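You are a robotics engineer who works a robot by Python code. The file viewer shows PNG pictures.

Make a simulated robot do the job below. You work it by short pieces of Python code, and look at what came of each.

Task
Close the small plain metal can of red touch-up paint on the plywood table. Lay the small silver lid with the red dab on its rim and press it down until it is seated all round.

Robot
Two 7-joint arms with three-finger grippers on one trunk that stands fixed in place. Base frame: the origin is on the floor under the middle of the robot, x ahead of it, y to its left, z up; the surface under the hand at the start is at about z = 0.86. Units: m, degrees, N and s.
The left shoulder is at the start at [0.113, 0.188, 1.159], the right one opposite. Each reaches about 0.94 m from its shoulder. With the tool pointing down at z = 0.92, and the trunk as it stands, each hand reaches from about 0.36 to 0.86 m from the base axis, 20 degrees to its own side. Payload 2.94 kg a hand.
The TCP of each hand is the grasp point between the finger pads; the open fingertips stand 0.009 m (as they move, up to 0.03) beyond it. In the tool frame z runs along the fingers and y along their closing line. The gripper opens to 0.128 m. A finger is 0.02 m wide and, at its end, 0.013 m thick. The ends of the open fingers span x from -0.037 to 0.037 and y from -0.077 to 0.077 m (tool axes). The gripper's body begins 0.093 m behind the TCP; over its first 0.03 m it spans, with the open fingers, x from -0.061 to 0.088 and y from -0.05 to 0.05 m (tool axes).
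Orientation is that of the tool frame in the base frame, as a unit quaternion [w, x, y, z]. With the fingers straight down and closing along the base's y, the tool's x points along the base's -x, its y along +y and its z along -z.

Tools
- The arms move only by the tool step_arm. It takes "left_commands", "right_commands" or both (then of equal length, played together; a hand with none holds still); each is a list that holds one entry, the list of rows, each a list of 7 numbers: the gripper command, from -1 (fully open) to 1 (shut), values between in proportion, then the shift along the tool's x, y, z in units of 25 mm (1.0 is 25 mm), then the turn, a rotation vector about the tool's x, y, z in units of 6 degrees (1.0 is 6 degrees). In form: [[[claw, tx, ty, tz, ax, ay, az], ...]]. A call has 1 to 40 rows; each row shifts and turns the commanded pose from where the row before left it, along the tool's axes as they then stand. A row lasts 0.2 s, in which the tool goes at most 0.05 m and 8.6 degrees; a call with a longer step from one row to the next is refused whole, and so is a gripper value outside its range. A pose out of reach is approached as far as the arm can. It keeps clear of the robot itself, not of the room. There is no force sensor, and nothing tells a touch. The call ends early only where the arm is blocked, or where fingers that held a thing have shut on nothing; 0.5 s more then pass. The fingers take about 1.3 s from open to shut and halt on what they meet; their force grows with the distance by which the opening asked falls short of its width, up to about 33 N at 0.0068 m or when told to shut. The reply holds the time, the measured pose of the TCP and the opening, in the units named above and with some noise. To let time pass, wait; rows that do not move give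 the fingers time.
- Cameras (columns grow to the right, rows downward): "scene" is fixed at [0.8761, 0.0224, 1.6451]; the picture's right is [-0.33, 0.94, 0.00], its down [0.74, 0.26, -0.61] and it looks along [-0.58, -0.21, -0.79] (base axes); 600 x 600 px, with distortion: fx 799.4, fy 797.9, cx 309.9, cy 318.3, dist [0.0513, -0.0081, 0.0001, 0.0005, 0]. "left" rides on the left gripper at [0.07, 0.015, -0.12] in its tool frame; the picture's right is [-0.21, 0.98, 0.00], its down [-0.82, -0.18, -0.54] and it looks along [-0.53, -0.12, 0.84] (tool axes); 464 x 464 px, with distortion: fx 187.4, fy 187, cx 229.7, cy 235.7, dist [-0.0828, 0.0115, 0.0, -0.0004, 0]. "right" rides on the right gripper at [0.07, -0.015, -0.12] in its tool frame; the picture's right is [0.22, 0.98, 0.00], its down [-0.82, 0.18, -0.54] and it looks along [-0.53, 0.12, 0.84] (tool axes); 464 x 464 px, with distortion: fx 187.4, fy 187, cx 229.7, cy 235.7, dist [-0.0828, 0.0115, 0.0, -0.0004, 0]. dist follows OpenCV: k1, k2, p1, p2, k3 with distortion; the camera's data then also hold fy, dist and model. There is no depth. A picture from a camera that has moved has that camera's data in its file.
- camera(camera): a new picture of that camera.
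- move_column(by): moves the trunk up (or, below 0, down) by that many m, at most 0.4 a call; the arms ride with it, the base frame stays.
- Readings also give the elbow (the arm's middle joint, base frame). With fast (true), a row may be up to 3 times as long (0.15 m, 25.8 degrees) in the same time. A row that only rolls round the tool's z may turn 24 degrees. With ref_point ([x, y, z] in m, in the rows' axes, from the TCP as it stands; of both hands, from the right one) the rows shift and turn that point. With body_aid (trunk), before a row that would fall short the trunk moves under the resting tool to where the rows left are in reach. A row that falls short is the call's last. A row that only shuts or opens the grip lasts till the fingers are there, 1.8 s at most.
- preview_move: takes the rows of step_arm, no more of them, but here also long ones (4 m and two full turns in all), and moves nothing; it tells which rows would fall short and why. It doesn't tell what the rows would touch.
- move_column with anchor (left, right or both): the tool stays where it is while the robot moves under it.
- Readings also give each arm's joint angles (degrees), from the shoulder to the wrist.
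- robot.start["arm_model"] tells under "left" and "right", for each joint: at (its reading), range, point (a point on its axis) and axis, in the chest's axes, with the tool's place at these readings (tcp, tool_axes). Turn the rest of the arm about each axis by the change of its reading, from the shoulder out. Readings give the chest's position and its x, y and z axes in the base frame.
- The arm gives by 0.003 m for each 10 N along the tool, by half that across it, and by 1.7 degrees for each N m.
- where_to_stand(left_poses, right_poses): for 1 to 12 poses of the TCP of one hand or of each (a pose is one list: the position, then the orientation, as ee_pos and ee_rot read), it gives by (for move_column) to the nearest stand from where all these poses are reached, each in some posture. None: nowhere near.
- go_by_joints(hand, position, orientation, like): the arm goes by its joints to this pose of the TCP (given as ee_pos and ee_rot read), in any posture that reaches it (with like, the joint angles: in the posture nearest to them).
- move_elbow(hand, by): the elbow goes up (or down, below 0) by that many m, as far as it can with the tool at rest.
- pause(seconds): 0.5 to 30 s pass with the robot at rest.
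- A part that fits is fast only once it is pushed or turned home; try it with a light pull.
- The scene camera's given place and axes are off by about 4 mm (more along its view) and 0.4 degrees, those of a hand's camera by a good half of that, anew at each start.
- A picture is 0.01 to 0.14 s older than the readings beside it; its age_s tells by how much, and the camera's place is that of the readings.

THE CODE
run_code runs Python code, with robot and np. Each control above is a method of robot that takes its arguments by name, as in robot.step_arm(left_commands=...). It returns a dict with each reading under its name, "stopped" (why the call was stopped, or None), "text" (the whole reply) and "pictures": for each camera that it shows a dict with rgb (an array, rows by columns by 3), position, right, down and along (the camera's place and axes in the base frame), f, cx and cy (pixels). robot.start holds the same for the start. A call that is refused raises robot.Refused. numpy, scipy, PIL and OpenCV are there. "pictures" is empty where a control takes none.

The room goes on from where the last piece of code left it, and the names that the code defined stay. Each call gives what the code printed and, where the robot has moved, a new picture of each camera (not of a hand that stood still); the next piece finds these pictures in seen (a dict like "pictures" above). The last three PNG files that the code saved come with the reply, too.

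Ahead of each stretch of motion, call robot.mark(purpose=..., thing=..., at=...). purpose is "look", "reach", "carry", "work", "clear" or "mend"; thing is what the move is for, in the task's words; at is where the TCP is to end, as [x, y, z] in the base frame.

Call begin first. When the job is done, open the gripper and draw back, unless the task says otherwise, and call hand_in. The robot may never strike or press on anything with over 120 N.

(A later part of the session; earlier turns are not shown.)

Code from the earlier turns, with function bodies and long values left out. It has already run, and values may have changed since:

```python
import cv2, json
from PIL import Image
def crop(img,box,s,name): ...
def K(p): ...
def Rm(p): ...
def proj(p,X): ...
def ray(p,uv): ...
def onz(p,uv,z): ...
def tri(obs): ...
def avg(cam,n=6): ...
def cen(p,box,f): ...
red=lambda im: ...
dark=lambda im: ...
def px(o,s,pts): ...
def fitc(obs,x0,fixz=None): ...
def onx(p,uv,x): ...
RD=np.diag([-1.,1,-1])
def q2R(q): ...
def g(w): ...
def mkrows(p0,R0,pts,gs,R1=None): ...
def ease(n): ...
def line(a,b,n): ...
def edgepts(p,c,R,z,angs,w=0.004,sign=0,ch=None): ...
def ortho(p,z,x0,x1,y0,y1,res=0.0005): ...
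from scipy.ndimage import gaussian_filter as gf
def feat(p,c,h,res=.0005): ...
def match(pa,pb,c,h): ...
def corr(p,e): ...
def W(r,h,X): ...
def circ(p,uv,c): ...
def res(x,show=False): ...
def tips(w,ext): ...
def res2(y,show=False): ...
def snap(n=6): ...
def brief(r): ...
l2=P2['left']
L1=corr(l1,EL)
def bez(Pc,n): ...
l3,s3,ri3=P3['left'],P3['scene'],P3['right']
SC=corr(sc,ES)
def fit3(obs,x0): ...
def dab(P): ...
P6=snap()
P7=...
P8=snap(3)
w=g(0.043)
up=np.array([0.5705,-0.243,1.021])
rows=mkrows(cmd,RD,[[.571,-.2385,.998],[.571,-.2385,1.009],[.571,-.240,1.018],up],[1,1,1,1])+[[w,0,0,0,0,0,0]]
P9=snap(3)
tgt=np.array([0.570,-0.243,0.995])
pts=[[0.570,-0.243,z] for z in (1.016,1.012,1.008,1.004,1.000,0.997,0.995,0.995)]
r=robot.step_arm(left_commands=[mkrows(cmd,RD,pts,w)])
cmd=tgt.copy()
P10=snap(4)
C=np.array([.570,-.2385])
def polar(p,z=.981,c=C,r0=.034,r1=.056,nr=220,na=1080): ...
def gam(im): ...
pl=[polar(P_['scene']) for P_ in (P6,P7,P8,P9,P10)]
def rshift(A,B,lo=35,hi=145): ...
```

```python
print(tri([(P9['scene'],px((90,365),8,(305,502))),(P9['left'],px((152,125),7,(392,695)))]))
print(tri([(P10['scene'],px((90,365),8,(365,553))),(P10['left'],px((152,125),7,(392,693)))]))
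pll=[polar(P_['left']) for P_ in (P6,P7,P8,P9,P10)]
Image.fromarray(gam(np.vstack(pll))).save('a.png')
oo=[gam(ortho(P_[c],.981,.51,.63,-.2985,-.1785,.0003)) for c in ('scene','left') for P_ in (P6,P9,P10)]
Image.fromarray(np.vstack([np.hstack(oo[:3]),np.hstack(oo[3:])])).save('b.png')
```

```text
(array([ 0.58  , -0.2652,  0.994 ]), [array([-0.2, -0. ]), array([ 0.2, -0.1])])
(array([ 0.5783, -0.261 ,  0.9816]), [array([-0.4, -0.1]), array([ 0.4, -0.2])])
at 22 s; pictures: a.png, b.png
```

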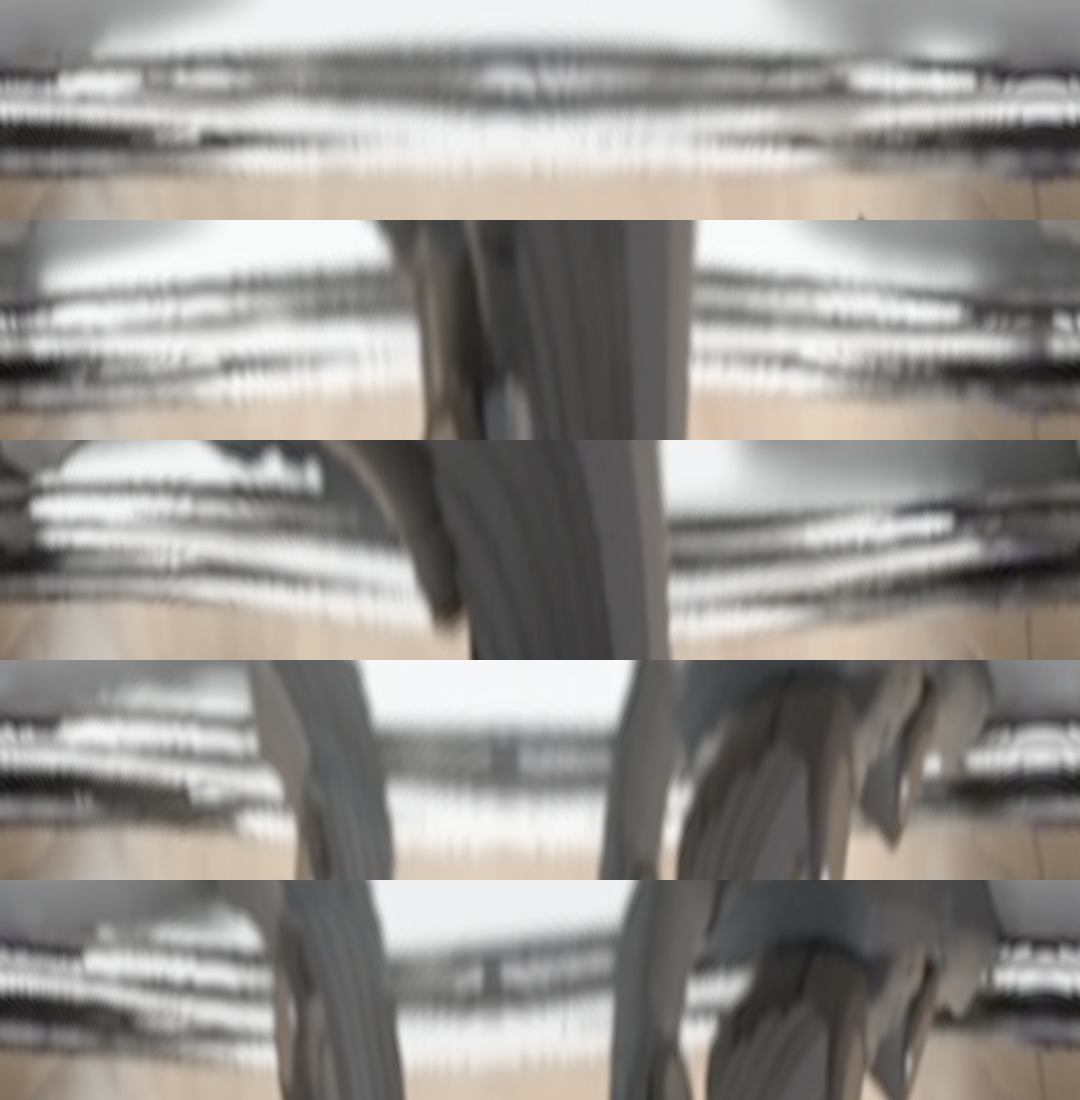

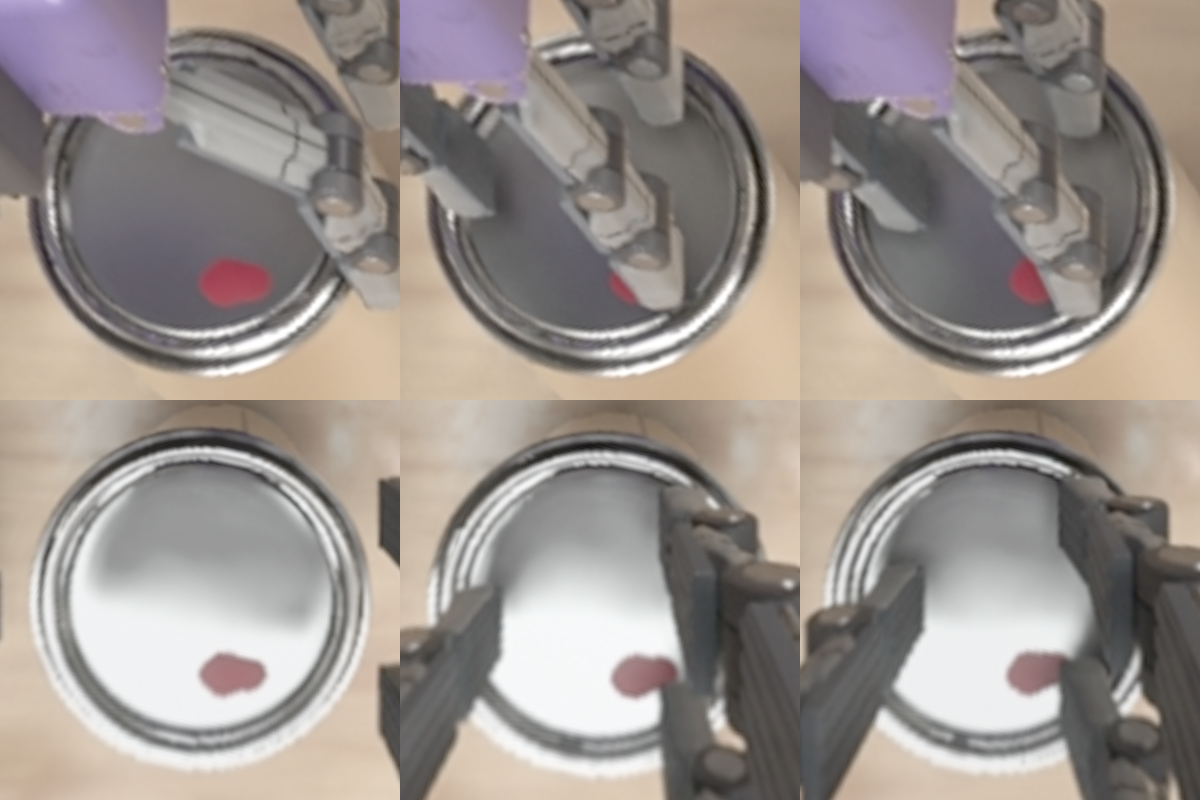

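```python
tgt=np.array([0.570,-0.244,0.986])
pts=[[0.570,-0.2435,0.993],[0.570,-0.244,0.9905],[0.570,-0.244,0.988],tgt,tgt]
robot.mark(purpose="work",thing="press the small silver lid down on the can",at=[0.570,-0.242,1.007])
r=robot.step_arm(left_commands=[mkrows(cmd,RD,pts,w)]); print(r['text']); cmd=tgt.copy()
P11=snap(4); r11=r; print(P11['left']['position'])
def show(P_):
    crop(P_['left']['rgb'],(152,125,312,285),7,'a.png')
    crop(P_['scene']['rgb'],(90,365,230,495),8,'b.png')
show(P11)
pl.append(polar(P11['scene']));print(rshift(pl[1],pl[-1]));print(rshift(pl[3],pl[-1]))
Image.fromarray(gam(np.vstack([pl[1]]+pl[-3:]))).save('c.png')
```

```text
t: 22.8
left_ee_pos: [0.5682, -0.2366, 1.0074]
left_ee_rot: [0.003, -0.003, 1.0, 0.015]
left_opening: 0.0456
left_joint angles: [124.9, 10.7, -58.7, 59.8, 81.0, -106.1, 74.8]
left_elbow: [0.4538, 0.0587, 1.1649]
right_ee_pos: [0.3886, -0.2883, 1.1625]
right_ee_rot: [0.001, 0.0, 1.0, -0.001]
right_opening: 0.1279
right_joint angles: [50.5, 118.7, 14.7, 119.7, -50.5, 102.7, -132.5]
right_elbow: [0.1597, -0.5185, 1.308]
left joints allow a turn about the tool's z of: [40.0, -100.0]
trunk travel left (down, up): [-0.355, 0.193]
chest position: [0.0614, 0.003, 1.1476]
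chest axes: [[0.8513, -0.0011, -0.5247], [0.0, 1.0, -0.0021], [0.5247, 0.0018, 0.8513]]
[ 0.5022 -0.2272  1.1269]
[(-83, 1.1), (-68, 1.0), (-53, 0.7), (-38, 0.4), (-23, 0.4), (-8, 0.2), (7, 0.1), (22, 0.0), (67, -0.6), (82, -0.3), (97, -0.5), (112, -0.7), (172, -0.8)]
[(-173, 0.0), (-128, 0.7), (-68, 0.6), (-53, 0.2), (-38, 0.0), (-23, 0.0), (-8, -0.1), (7, -0.2), (22, -0.1), (52, -0.3), (67, -0.2), (82, 0.0), (97, -0.2), (112, -0.3), (127, -0.3)]
at 23 s; pictures: scene, a.png, b.png, c.png
```

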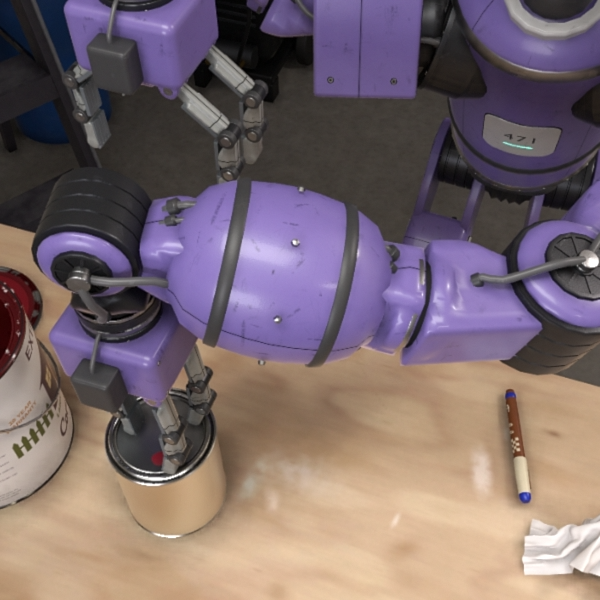

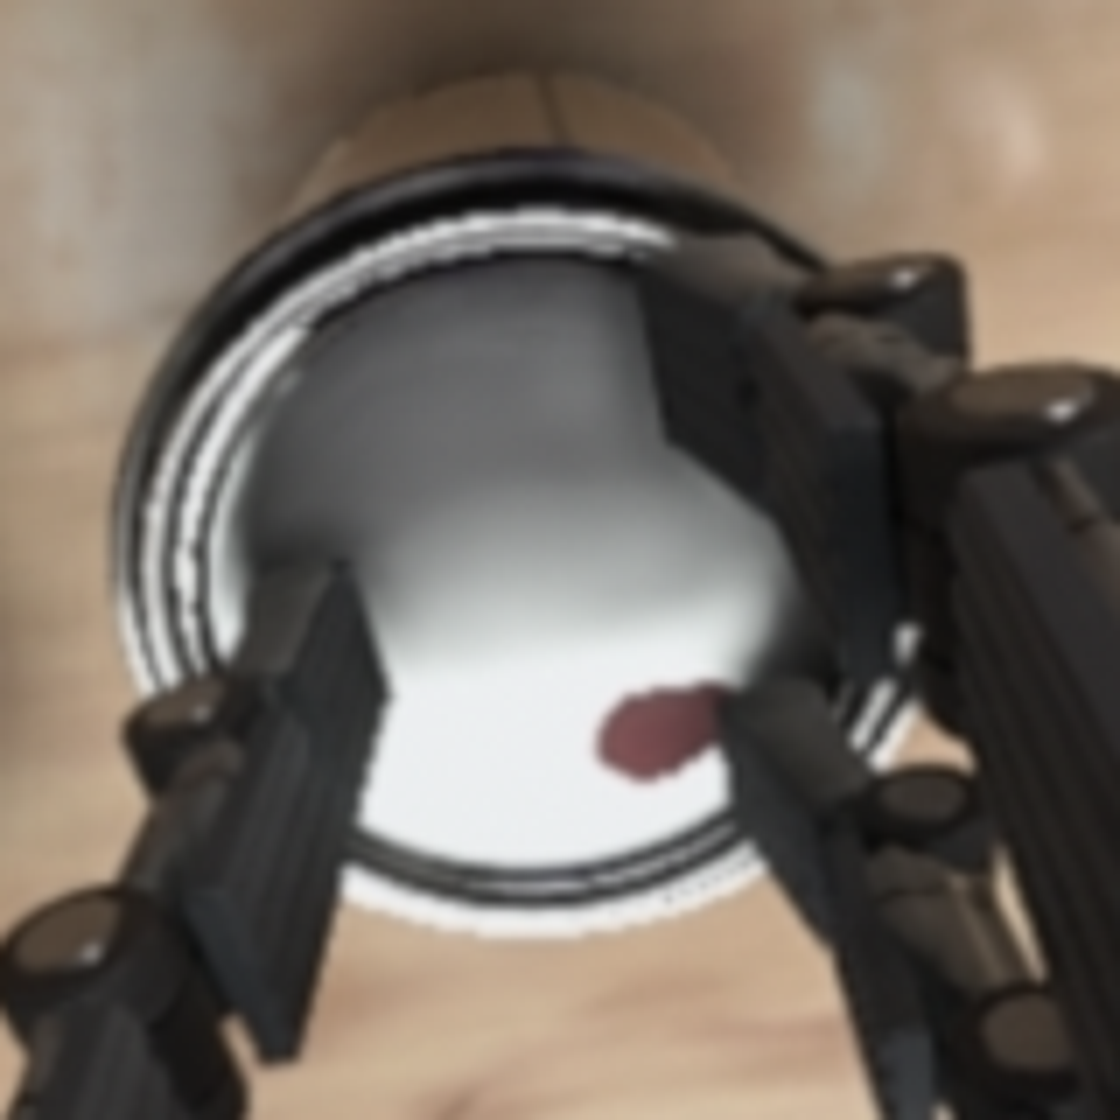

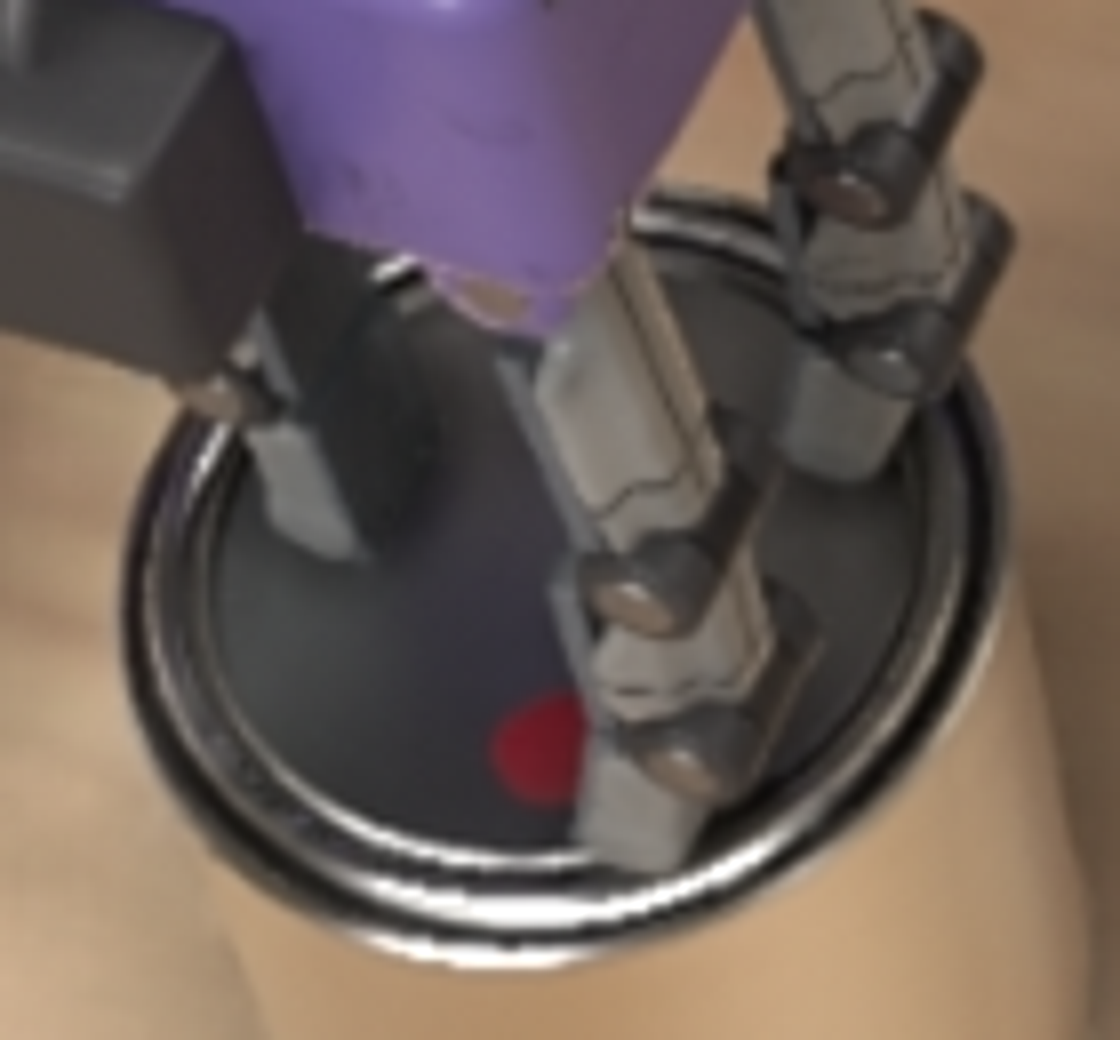

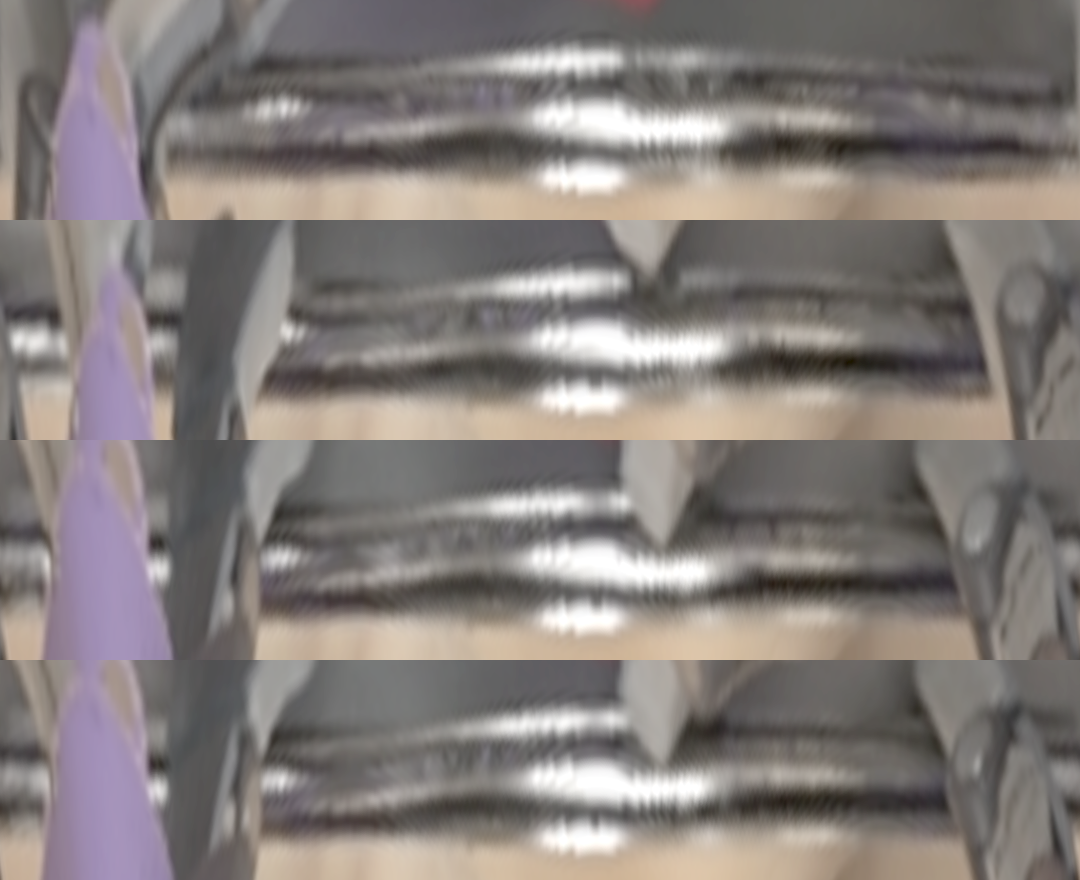

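```python
import matplotlib
```

```text
Traceback (most recent call last):
  File "code29", line 2, in <module>
    import matplotlib
ModuleNotFoundError: No module named 'matplotlib'
at 23 s; pictures: none, as the robot has not moved
```

```python
def grid(im):
    im=im.copy()
    for k in range(10,220,50): im[k,::6]=(0,255,0)
    return im
Image.fromarray(np.vstack([grid(gam(q)) for q in [polar(SC),polar(l3),polar(SC,.8665,np.array([.5508,-.0593])),polar(L1,.8665,np.array([.5499,-.0592])),polar(l2,.8665,np.array([.5505,-.060]))]])).save('a.png')
Image.fromarray(np.vstack([grid(polar(P_['left'])) for P_ in (P6,P9,P10,P11)])).save('b.png')
Image.fromarray(np.hstack([gam(ortho(p,.981,.51,.63,-.2985,-.1785,.0002)) for p in (SC,l3)])).save('c.png')
```

```text
at 23 s; pictures: a.png, b.png, c.png
```

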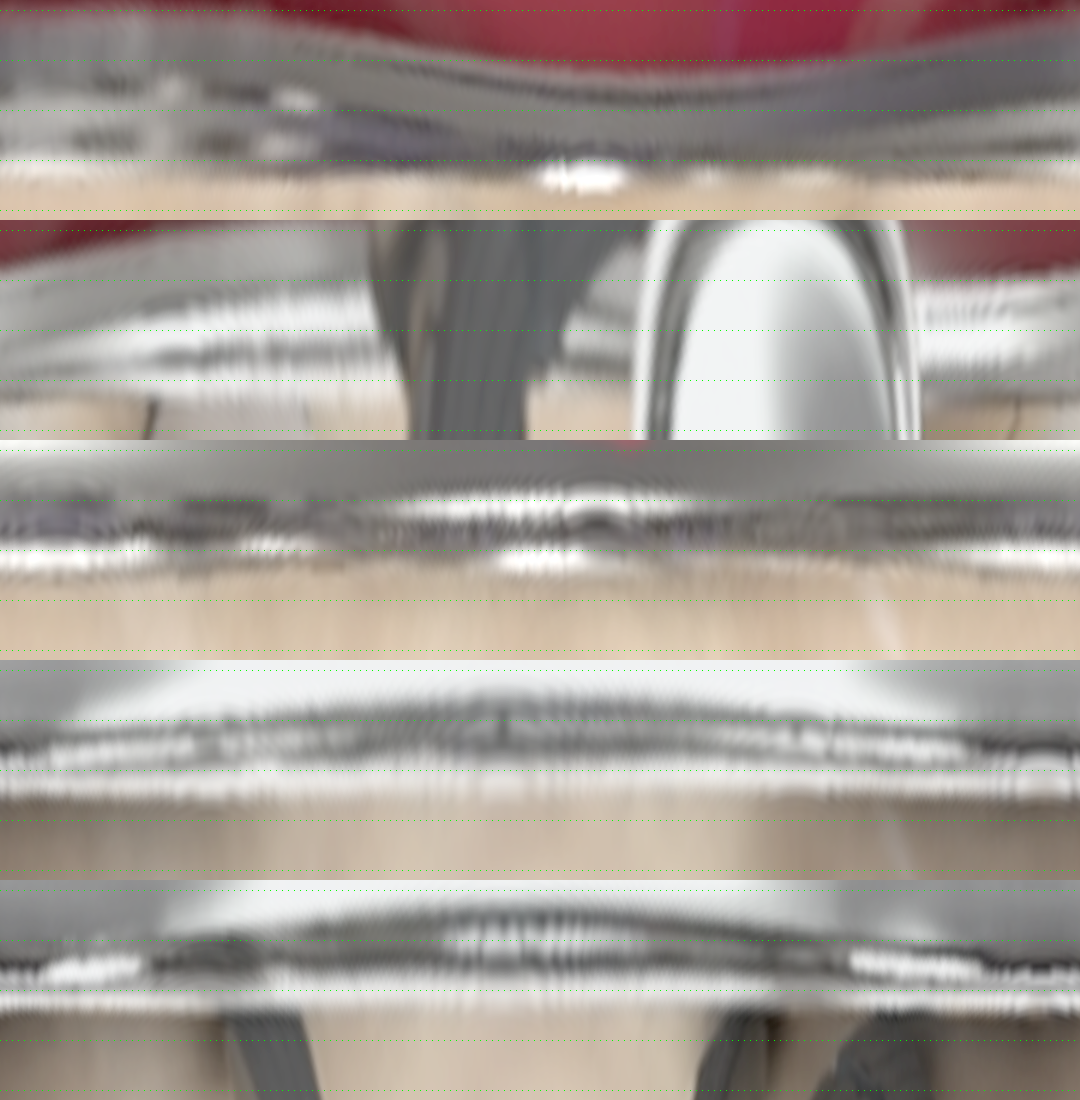

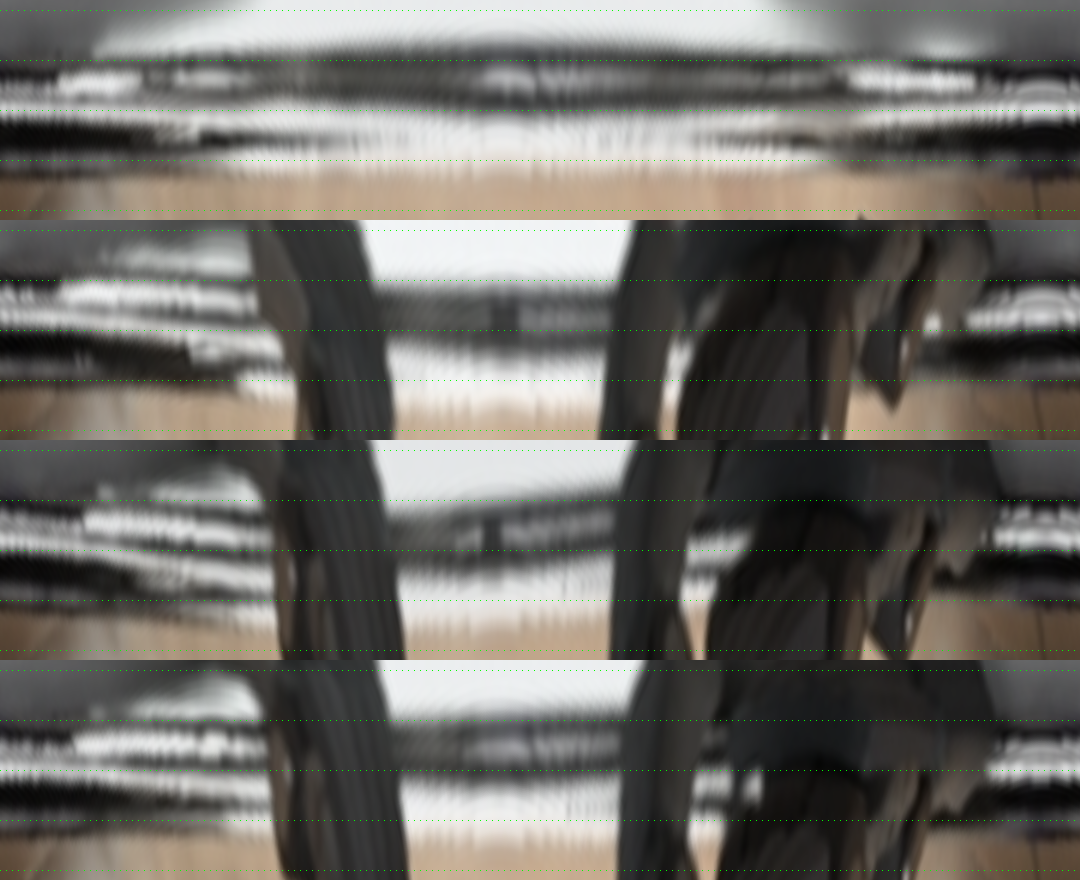

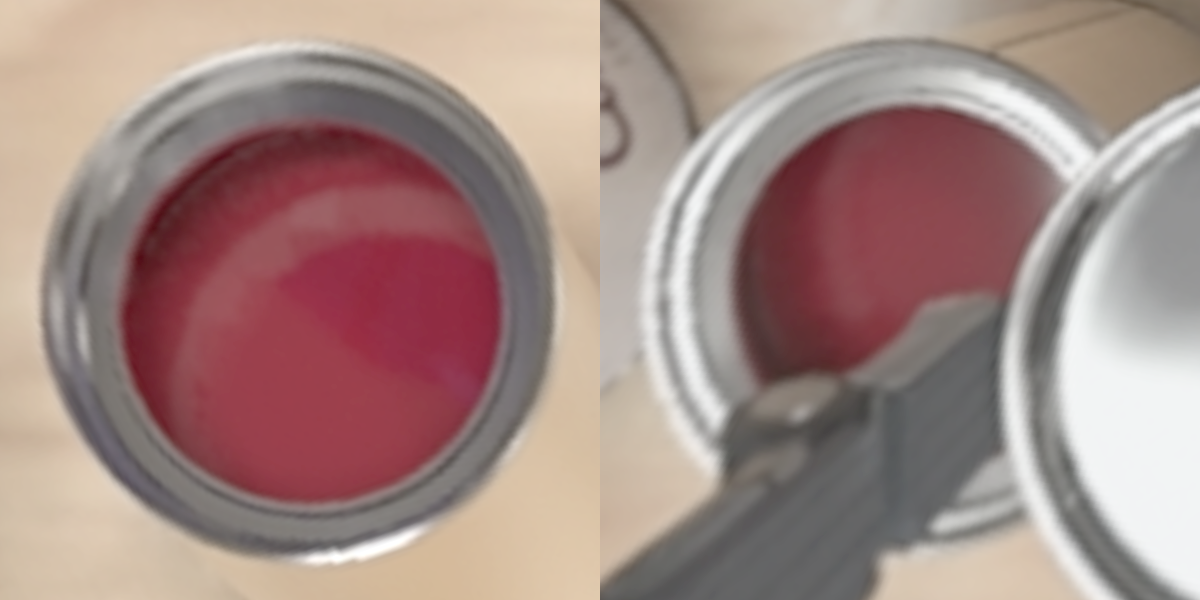

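```python
up=np.array([0.5705,-0.243,1.021])
robot.mark(purpose="work",thing="ease off the small silver lid between presses",at=up.tolist())
r=robot.step_arm(left_commands=[mkrows(cmd,RD,line(cmd,up,5),w)]); brief(r); cmd=up.copy()
P12=snap(8); r12=r; print(P12['left']['position'])
show(P12)
pl.append(polar(P12['scene']));print(rshift(pl[1],pl[-1]));print(rshift(pl[3],pl[-1]))
Image.fromarray(np.vstack([grid(gam(pl[3])),grid(gam(pl[-1])),grid(polar(P9['left'])),grid(polar(P12['left']))])).save('c.png')
```

```text
stopped in row 4 (left hand): the held thing left the tool; the commanded pose is now the measured one 24.0 [0.5689, -0.2429, 1.0168] [0.001, -0.002, 1.0, 0.003] 0.0423 [0.4546, 0.057, 1.153] [0.3926, -0.2917, 1.1622]
[ 0.5034 -0.2302  1.1346]
[(-83, 0.8), (-68, 0.7), (-53, 0.6), (-38, 0.5), (-23, 0.4), (-8, 0.2), (7, 0.0), (22, -0.2), (37, -0.2), (52, -0.6), (67, -0.9), (82, -0.7), (97, -0.8), (112, -0.7)]
[(-173, 0.3), (-158, 0.1), (-128, 0.4), (-98, -2.2), (-83, 0.5), (-68, 0.3), (-53, 0.2), (-38, 0.1), (-23, 0.0), (-8, -0.1), (7, -0.3), (22, -0.3), (37, -0.2), (52, -0.5), (67, -0.5), (82, -0.4), (97, -0.5), (112, -0.3), (127, -0.2), (157, -0.8)]
at 24 s; pictures: scene, left, a.png, b.png, c.png
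```

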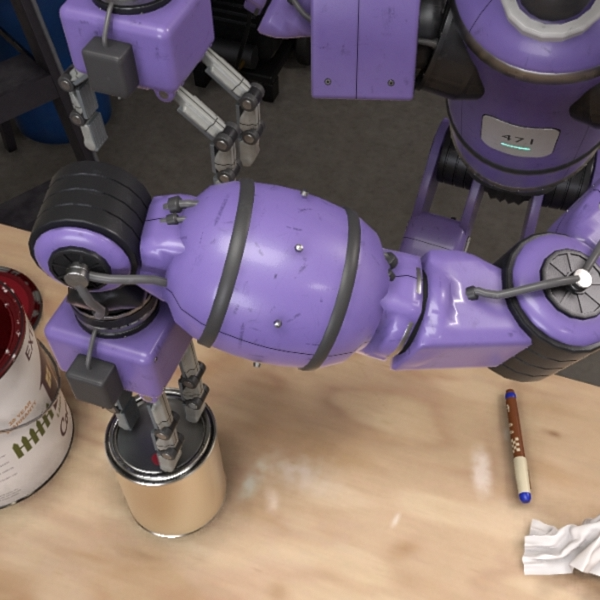

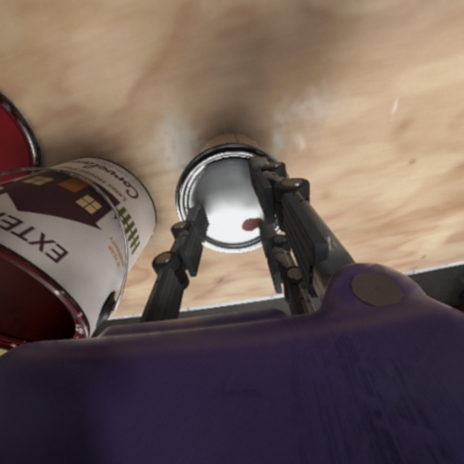

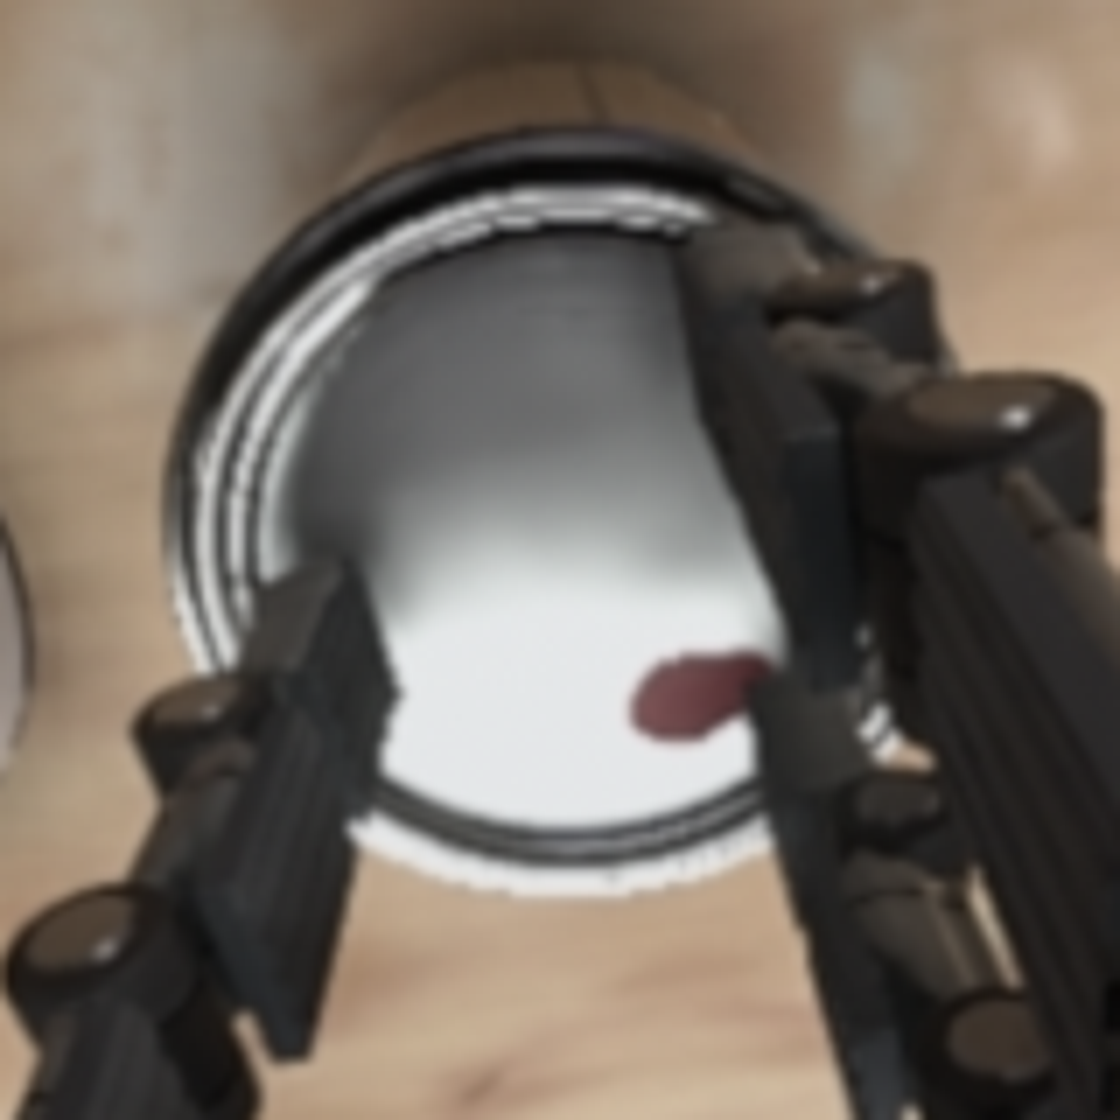

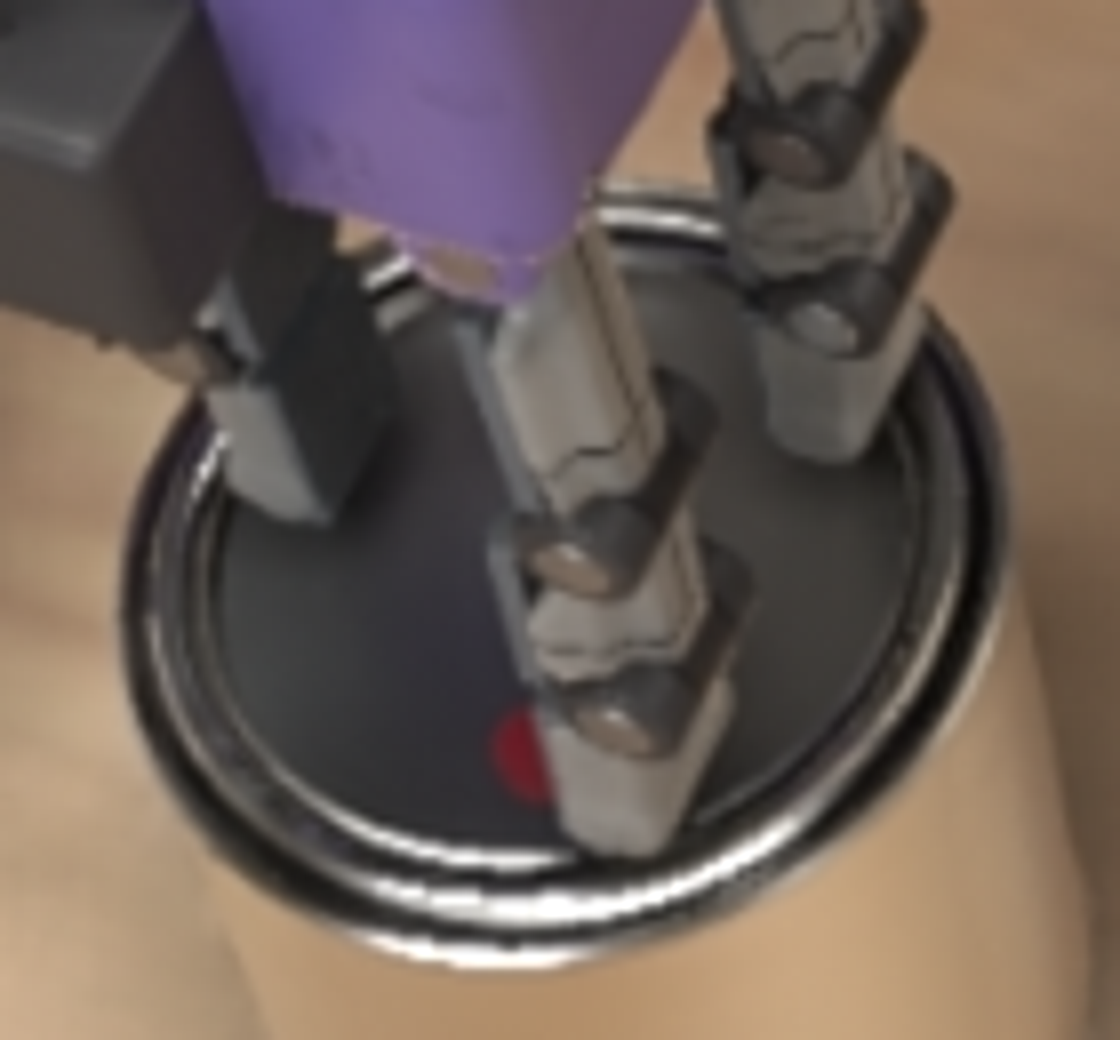

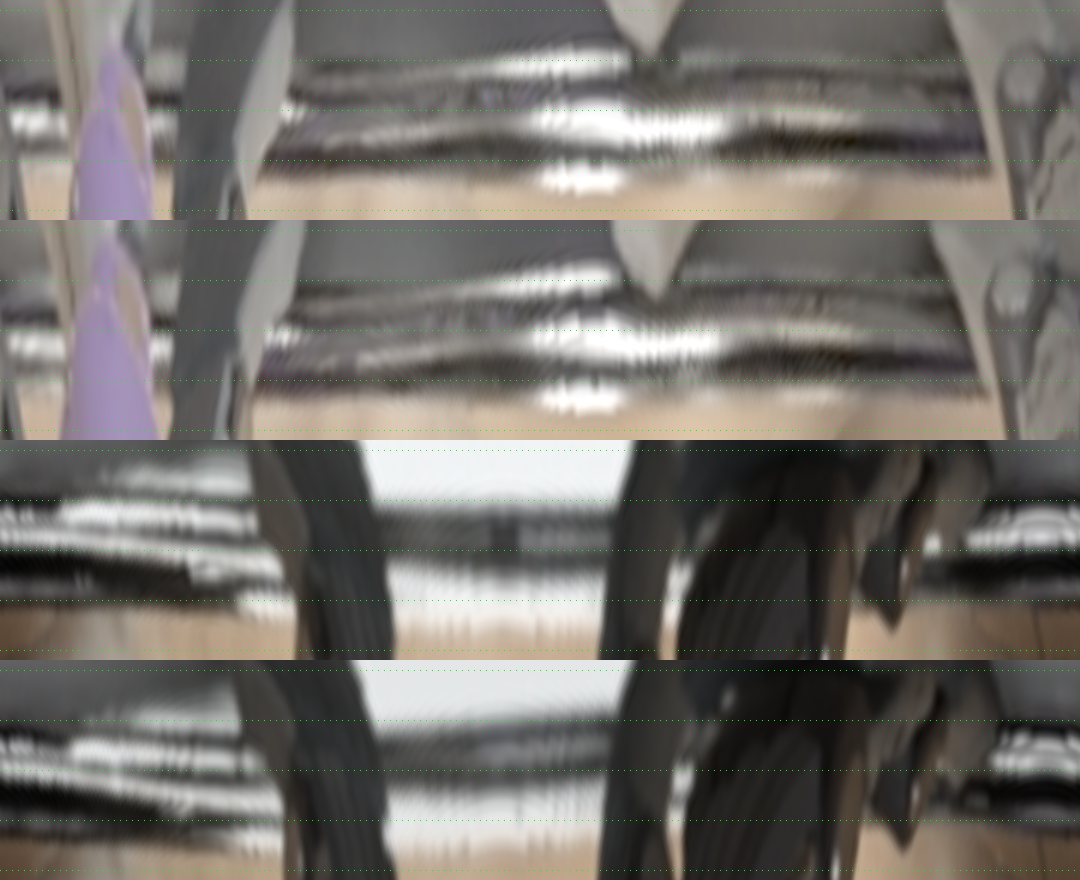

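```python
cmd=np.array(r12['left_ee_pos'])
def chroma_edge(pp):
    # outer can edge: grey -> wood
    out={}
    for a in range(-180,180,15):
        j=(a+180)*3; q=pp[:,j:j+45].astype(float).mean(1); v=q[:,0]-q[:,2]
        hi=v[205:218].mean(); lo=v[140:155].mean()
        if hi-lo<25: continue
        k=np.where(v[140:]<(hi+lo)/2)[0].max()+140; out[a+7]=34+k/10
    return out
E=[chroma_edge(q) for q in [polar(SC)]+pl]
for a in E[0]: print(a,[e.get(a) for e in E])
# can base shift
for P_ in (P7,P9,P11,P12):
    A=SC['rgb'][505:545,130:215].astype(np.float32).mean(2);B=P_['scene']['rgb'][505:545,130:215].astype(np.float32).mean(2)
    M=np.eye(2,3,dtype=np.float32);print(cv2.findTransformECC(A-gf(A,3),B-gf(B,3),M,cv2.MOTION_TRANSLATION)[1][:,2])
```

```text
-173 [np.float64(51.7), np.float64(51.6), None, None, None, np.float64(51.2), np.float64(51.3), None]
-158 [np.float64(51.8), None, None, None, None, None, None, None]
-143 [np.float64(51.7), None, None, None, None, None, None, None]
-128 [np.float64(51.7), None, None, None, None, None, None, None]
-113 [np.float64(51.8), None, np.float64(51.5), None, None, None, None, None]
-98 [np.float64(51.8), None, np.float64(51.6), None, None, None, None, np.float64(52.1)]
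-83 [np.float64(51.9), np.float64(51.8), np.float64(51.8), np.float64(52.1), np.float64(52.1), np.float64(52.0), np.float64(52.0), np.float64(52.1)]
-68 [np.float64(51.8), np.float64(51.8), np.float64(51.9), np.float64(51.9), np.float64(52.1), np.float64(52.2), np.float64(52.3), np.float64(52.2)]
-53 [np.float64(51.7), np.float64(52.0), np.float64(52.0), np.float64(51.9), np.float64(52.2), np.float64(52.2), np.float64(52.3), np.float64(52.3)]
-38 [np.float64(51.8), np.float64(51.9), np.float64(52.0), np.float64(51.9), np.float64(52.3), np.float64(52.3), np.float64(52.3), np.float64(52.3)]
-23 [np.float64(51.8), np.float64(51.8), np.float64(51.8), np.float64(51.8), np.float64(52.1), np.float64(52.1), np.float64(52.1), np.float64(52.1)]
-8 [np.float64(52.1), np.float64(52.2), np.float64(52.2), np.float64(52.1), np.float64(52.4), np.float64(52.4), np.float64(52.3), np.float64(52.4)]
7 [np.float64(52.7), np.float64(52.8), np.float64(52.8), np.float64(52.8), np.float64(52.9), np.float64(52.9), np.float64(52.9), np.float64(52.9)]
22 [np.float64(52.9), np.float64(52.9), np.float64(52.9), np.float64(52.9), np.float64(52.9), np.float64(52.9), np.float64(52.9), np.float64(52.9)]
37 [np.float64(52.3), np.float64(52.3), np.float64(52.2), np.float64(52.2), np.float64(52.2), np.float64(52.2), np.float64(52.2), np.float64(52.2)]
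52 [np.float64(52.3), np.float64(52.1), np.float64(52.2), np.float64(52.2), np.float64(52.2), np.float64(52.2), np.float64(52.2), np.float64(52.2)]
67 [np.float64(52.0), None, np.float64(51.9), np.float64(52.0), np.float64(51.9), np.float64(51.8), np.float64(51.8), np.float64(51.8)]
82 [np.float64(51.7), None, np.float64(51.5), np.float64(51.5), np.float64(51.4), np.float64(51.5), np.float64(51.4), np.float64(51.4)]
97 [np.float64(51.8), None, np.float64(51.5), np.float64(51.5), np.float64(51.3), np.float64(51.3), np.float64(51.2), np.float64(51.2)]
112 [np.float64(52.1), None, np.float64(52.1), np.float64(52.1), np.float64(51.8), np.float64(51.8), np.float64(51.7), np.float64(51.8)]
127 [np.float64(52.2), np.float64(51.3), np.float64(52.1), np.float64(52.1), np.float64(51.8), np.float64(51.9), np.float64(51.9), np.float64(51.8)]
142 [np.float64(51.9), np.float64(51.8), np.float64(51.8), np.float64(51.8), np.float64(51.5), np.float64(52.1), None, np.float64(51.7)]
157 [np.float64(51.8), np.float64(51.7), np.float64(51.7), np.float64(51.7), None, None, None, None]
172 [np.float64(51.8), np.float64(51.7), np.float64(51.7), np.float64(51.7), None, None, None, None]
[0.0545 0.0518]
[-0.1853  0.1591]
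[-0.2425  0.1675]
[-0.2728  0.1306]
at 24 s; pictures: none, as the robot has not moved
```

```python
R12=q2R(r12['left_ee_rot'])
a=np.array([0.5695,-0.2495,1.0165]); tgt=np.array([0.570,-0.2515,0.988])
rows=mkrows(cmd,R12,[(cmd+a)/2+[0,0,.001],a],w,RD)+mkrows(a,RD,[a+(tgt-a)*s for s in (.12,.26,.42,.58,.72,.84,.94,1,1)],w)
robot.mark(purpose="work",thing="press the small silver lid down on the other side of its rim",at=[0.570,-0.2495,1.009])
r=robot.step_arm(left_commands=[rows]); print(r['text']); cmd=tgt.copy()
P13=snap(4); r13=r; print(P13['left']['position'])
show(P13)
pl.append(polar(P13['scene']));print(rshift(pl[-2],pl[-1]))
Image.fromarray(np.vstack([grid(gam(pl[-2])),grid(gam(pl[-1])),grid(polar(P12['left'])),grid(polar(P13['left']))])).save('c.png')
```

```text
t: 24.6
left_ee_pos: [0.5691, -0.2431, 1.0169]
left_ee_rot: [0.001, -0.002, 1.0, 0.003]
left_opening: 0.0423
left_joint angles: [123.1, 9.7, -53.1, 60.6, 76.7, -108.7, 74.7]
left_elbow: [0.4549, 0.0587, 1.158]
right_ee_pos: [0.3928, -0.292, 1.1624]
right_ee_rot: [0.001, 0.0, 1.0, 0.0]
right_opening: 0.1279
right_joint angles: [50.5, 118.7, 14.8, 119.7, -50.4, 102.8, -132.5]
right_elbow: [0.1556, -0.5103, 1.3071]
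left joints allow a turn about the tool's z of: [0.0, -100.0]
trunk travel left (down, up): [-0.353, 0.194]
chest position: [0.0645, 0.0003, 1.1464]
chest axes: [[0.8497, 0.0, -0.5273], [0.0, 1.0, 0.0], [0.5273, 0.0, 0.8497]]
stopped in row 1 (left hand): the arm was blocked (arm near the robot's body); the commanded pose is now the measured one
[ 0.5036 -0.2304  1.1347]
[(-173, 0.0), (-158, 0.0), (-143, 0.0), (-128, 0.0), (-113, 0.0), (-98, 0.3), (-83, 0.0), (-68, 0.0), (-53, 0.0), (-38, 0.0), (-23, 0.0), (-8, 0.0), (7, 0.0), (22, 0.0), (37, 0.0), (52, 0.0), (67, 0.0), (82, 0.0), (97, 0.0), (112, 0.0), (127, 0.0), (142, 0.0), (157, -0.1), (172, -0.1)]
at 25 s; pictures: scene, a.png, b.png, c.png
```

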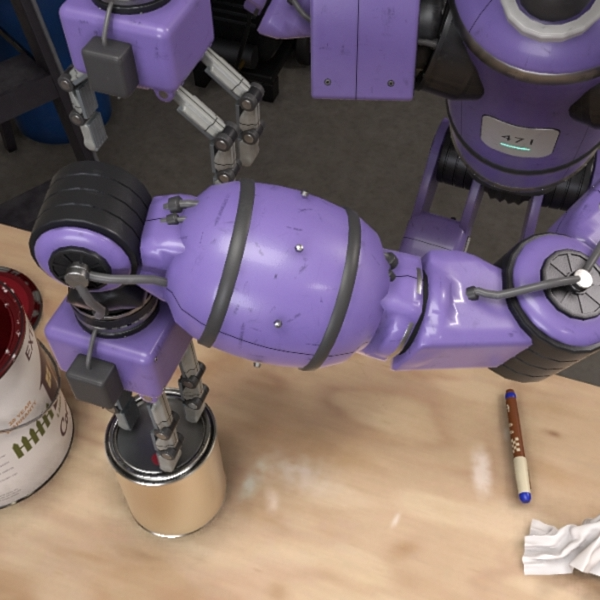

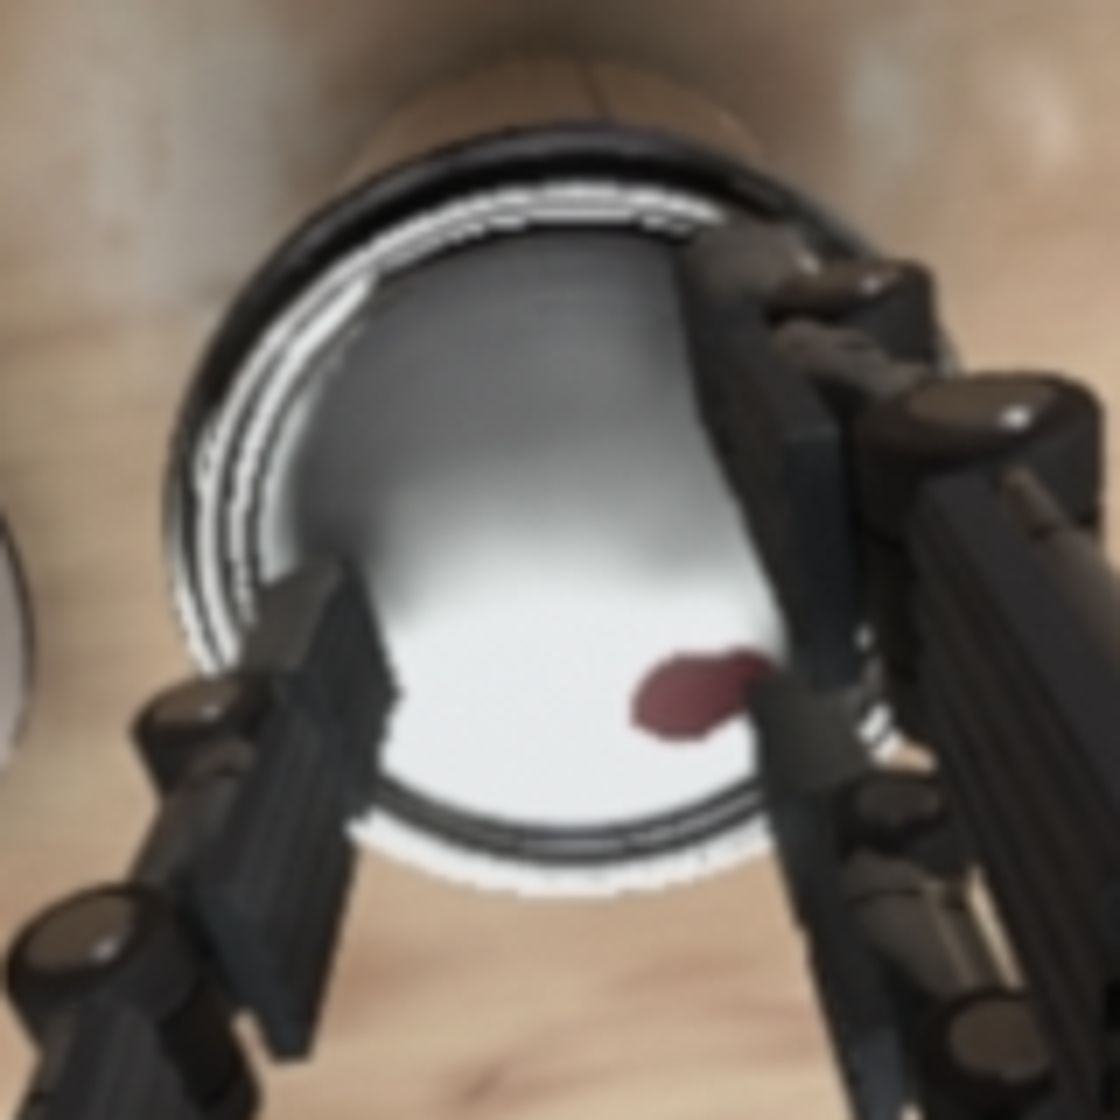

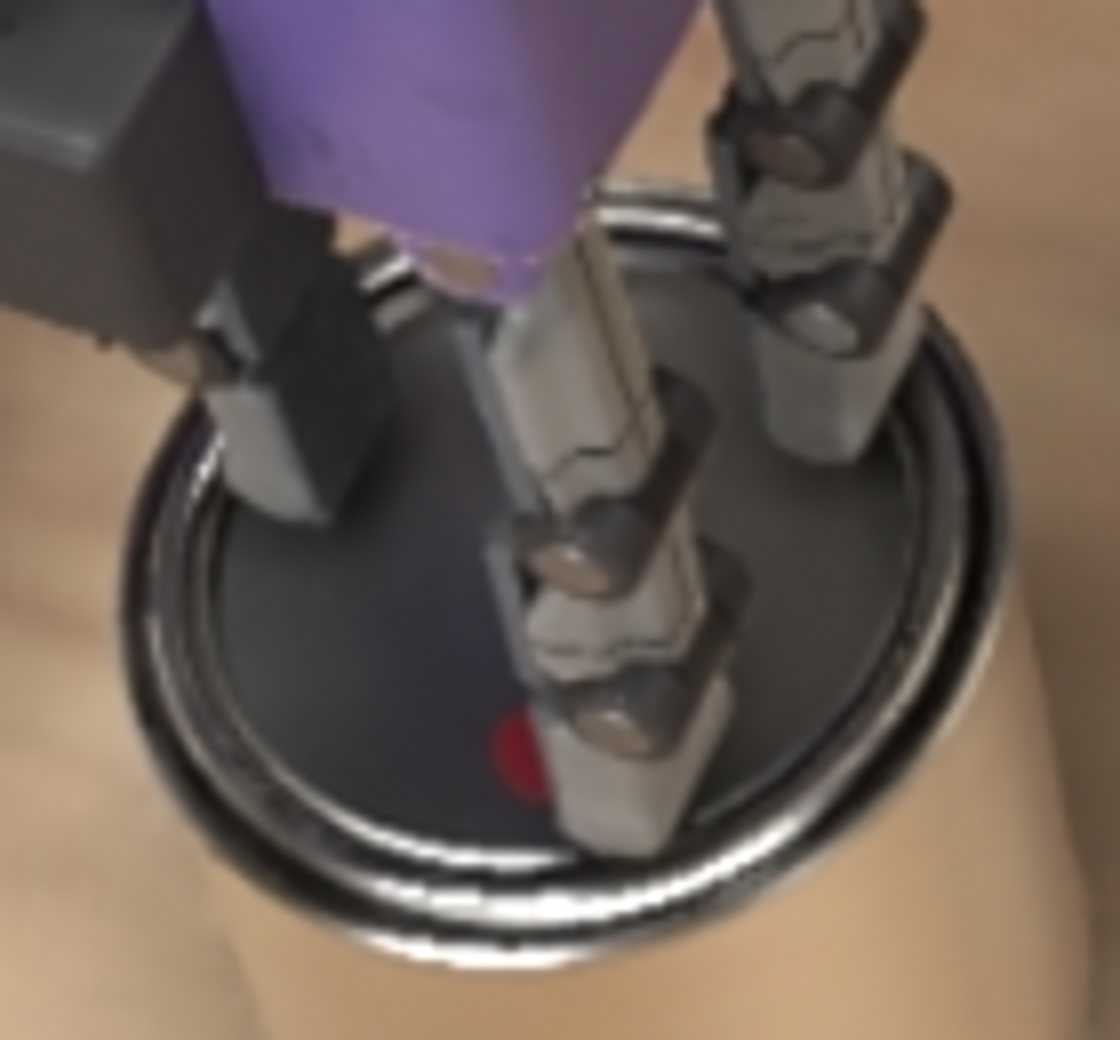

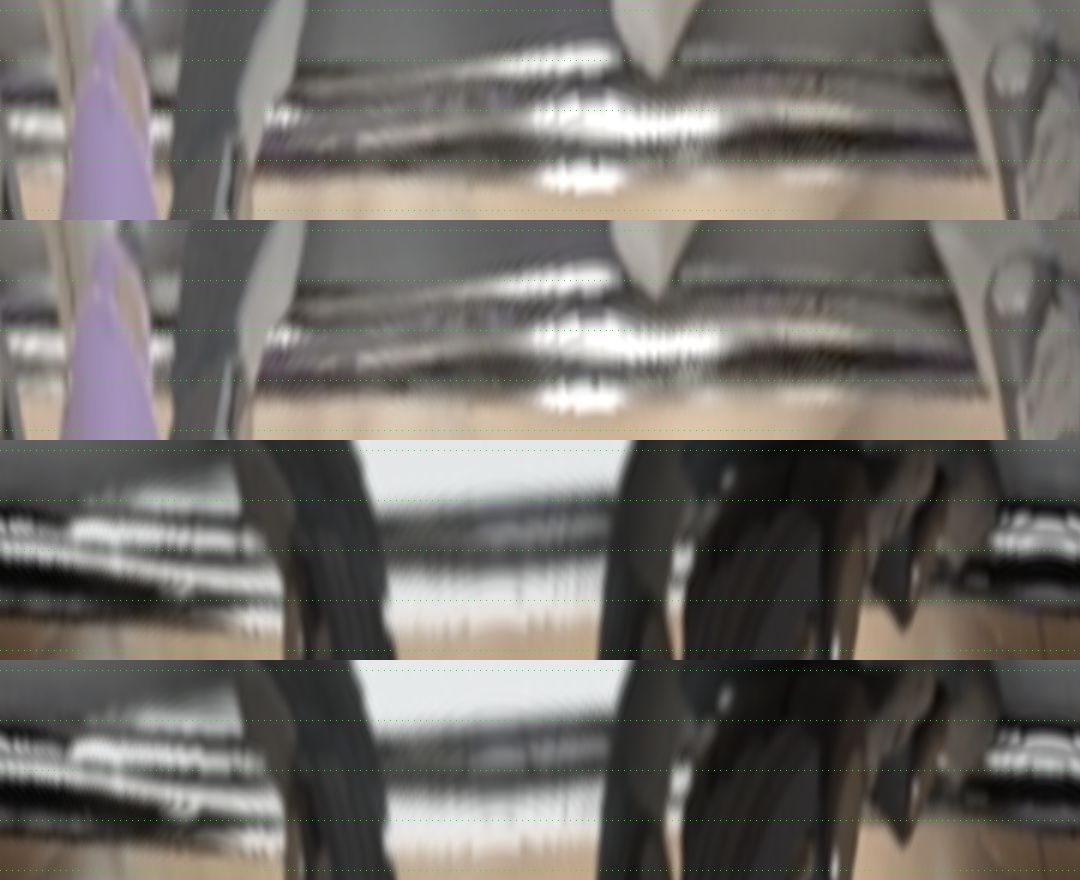

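```python
cmd=np.array(r13['left_ee_pos']); R13=q2R(r13['left_ee_rot'])
rows=mkrows(cmd,R13,[(cmd+a)/2+[0,0,.001],a],w,RD)+mkrows(a,RD,[a+(tgt-a)*s for s in (.12,.26,.42,.58,.72,.84,.94,1,1)],w)
print('same',robot.preview_move(left_commands=[rows])['text'])
for n,row in [('up',[w,0,0,-.4,0,0,0]),('down',[w,0,0,.4,0,0,0]),('-y',[w,0,-.4,0,0,0,0]),('+y',[w,0,.4,0,0,0,0]),('roll+',[w,0,0,0,0,0,3]),('roll-',[w,0,0,0,0,0,-3]),('roll--',[w,0,0,0,0,0,-10]),('roll++',[w,0,0,0,0,0,10])]:
    print(n,robot.preview_move(left_commands=[[row]])['text'])
print(robot.where_to_stand(left_poses=[[*a,0,0,1,0],[*tgt,0,0,1,0]])['text'])
```

```text
same every row is in reach
up every row is in reach
down every row is in reach
-y every row is in reach
+y every row is in reach
roll+ every row is in reach
roll- every row is in reach
roll-- every row is in reach
roll++ every row is in reach
by: 0.0
at 25 s; pictures: scene
```

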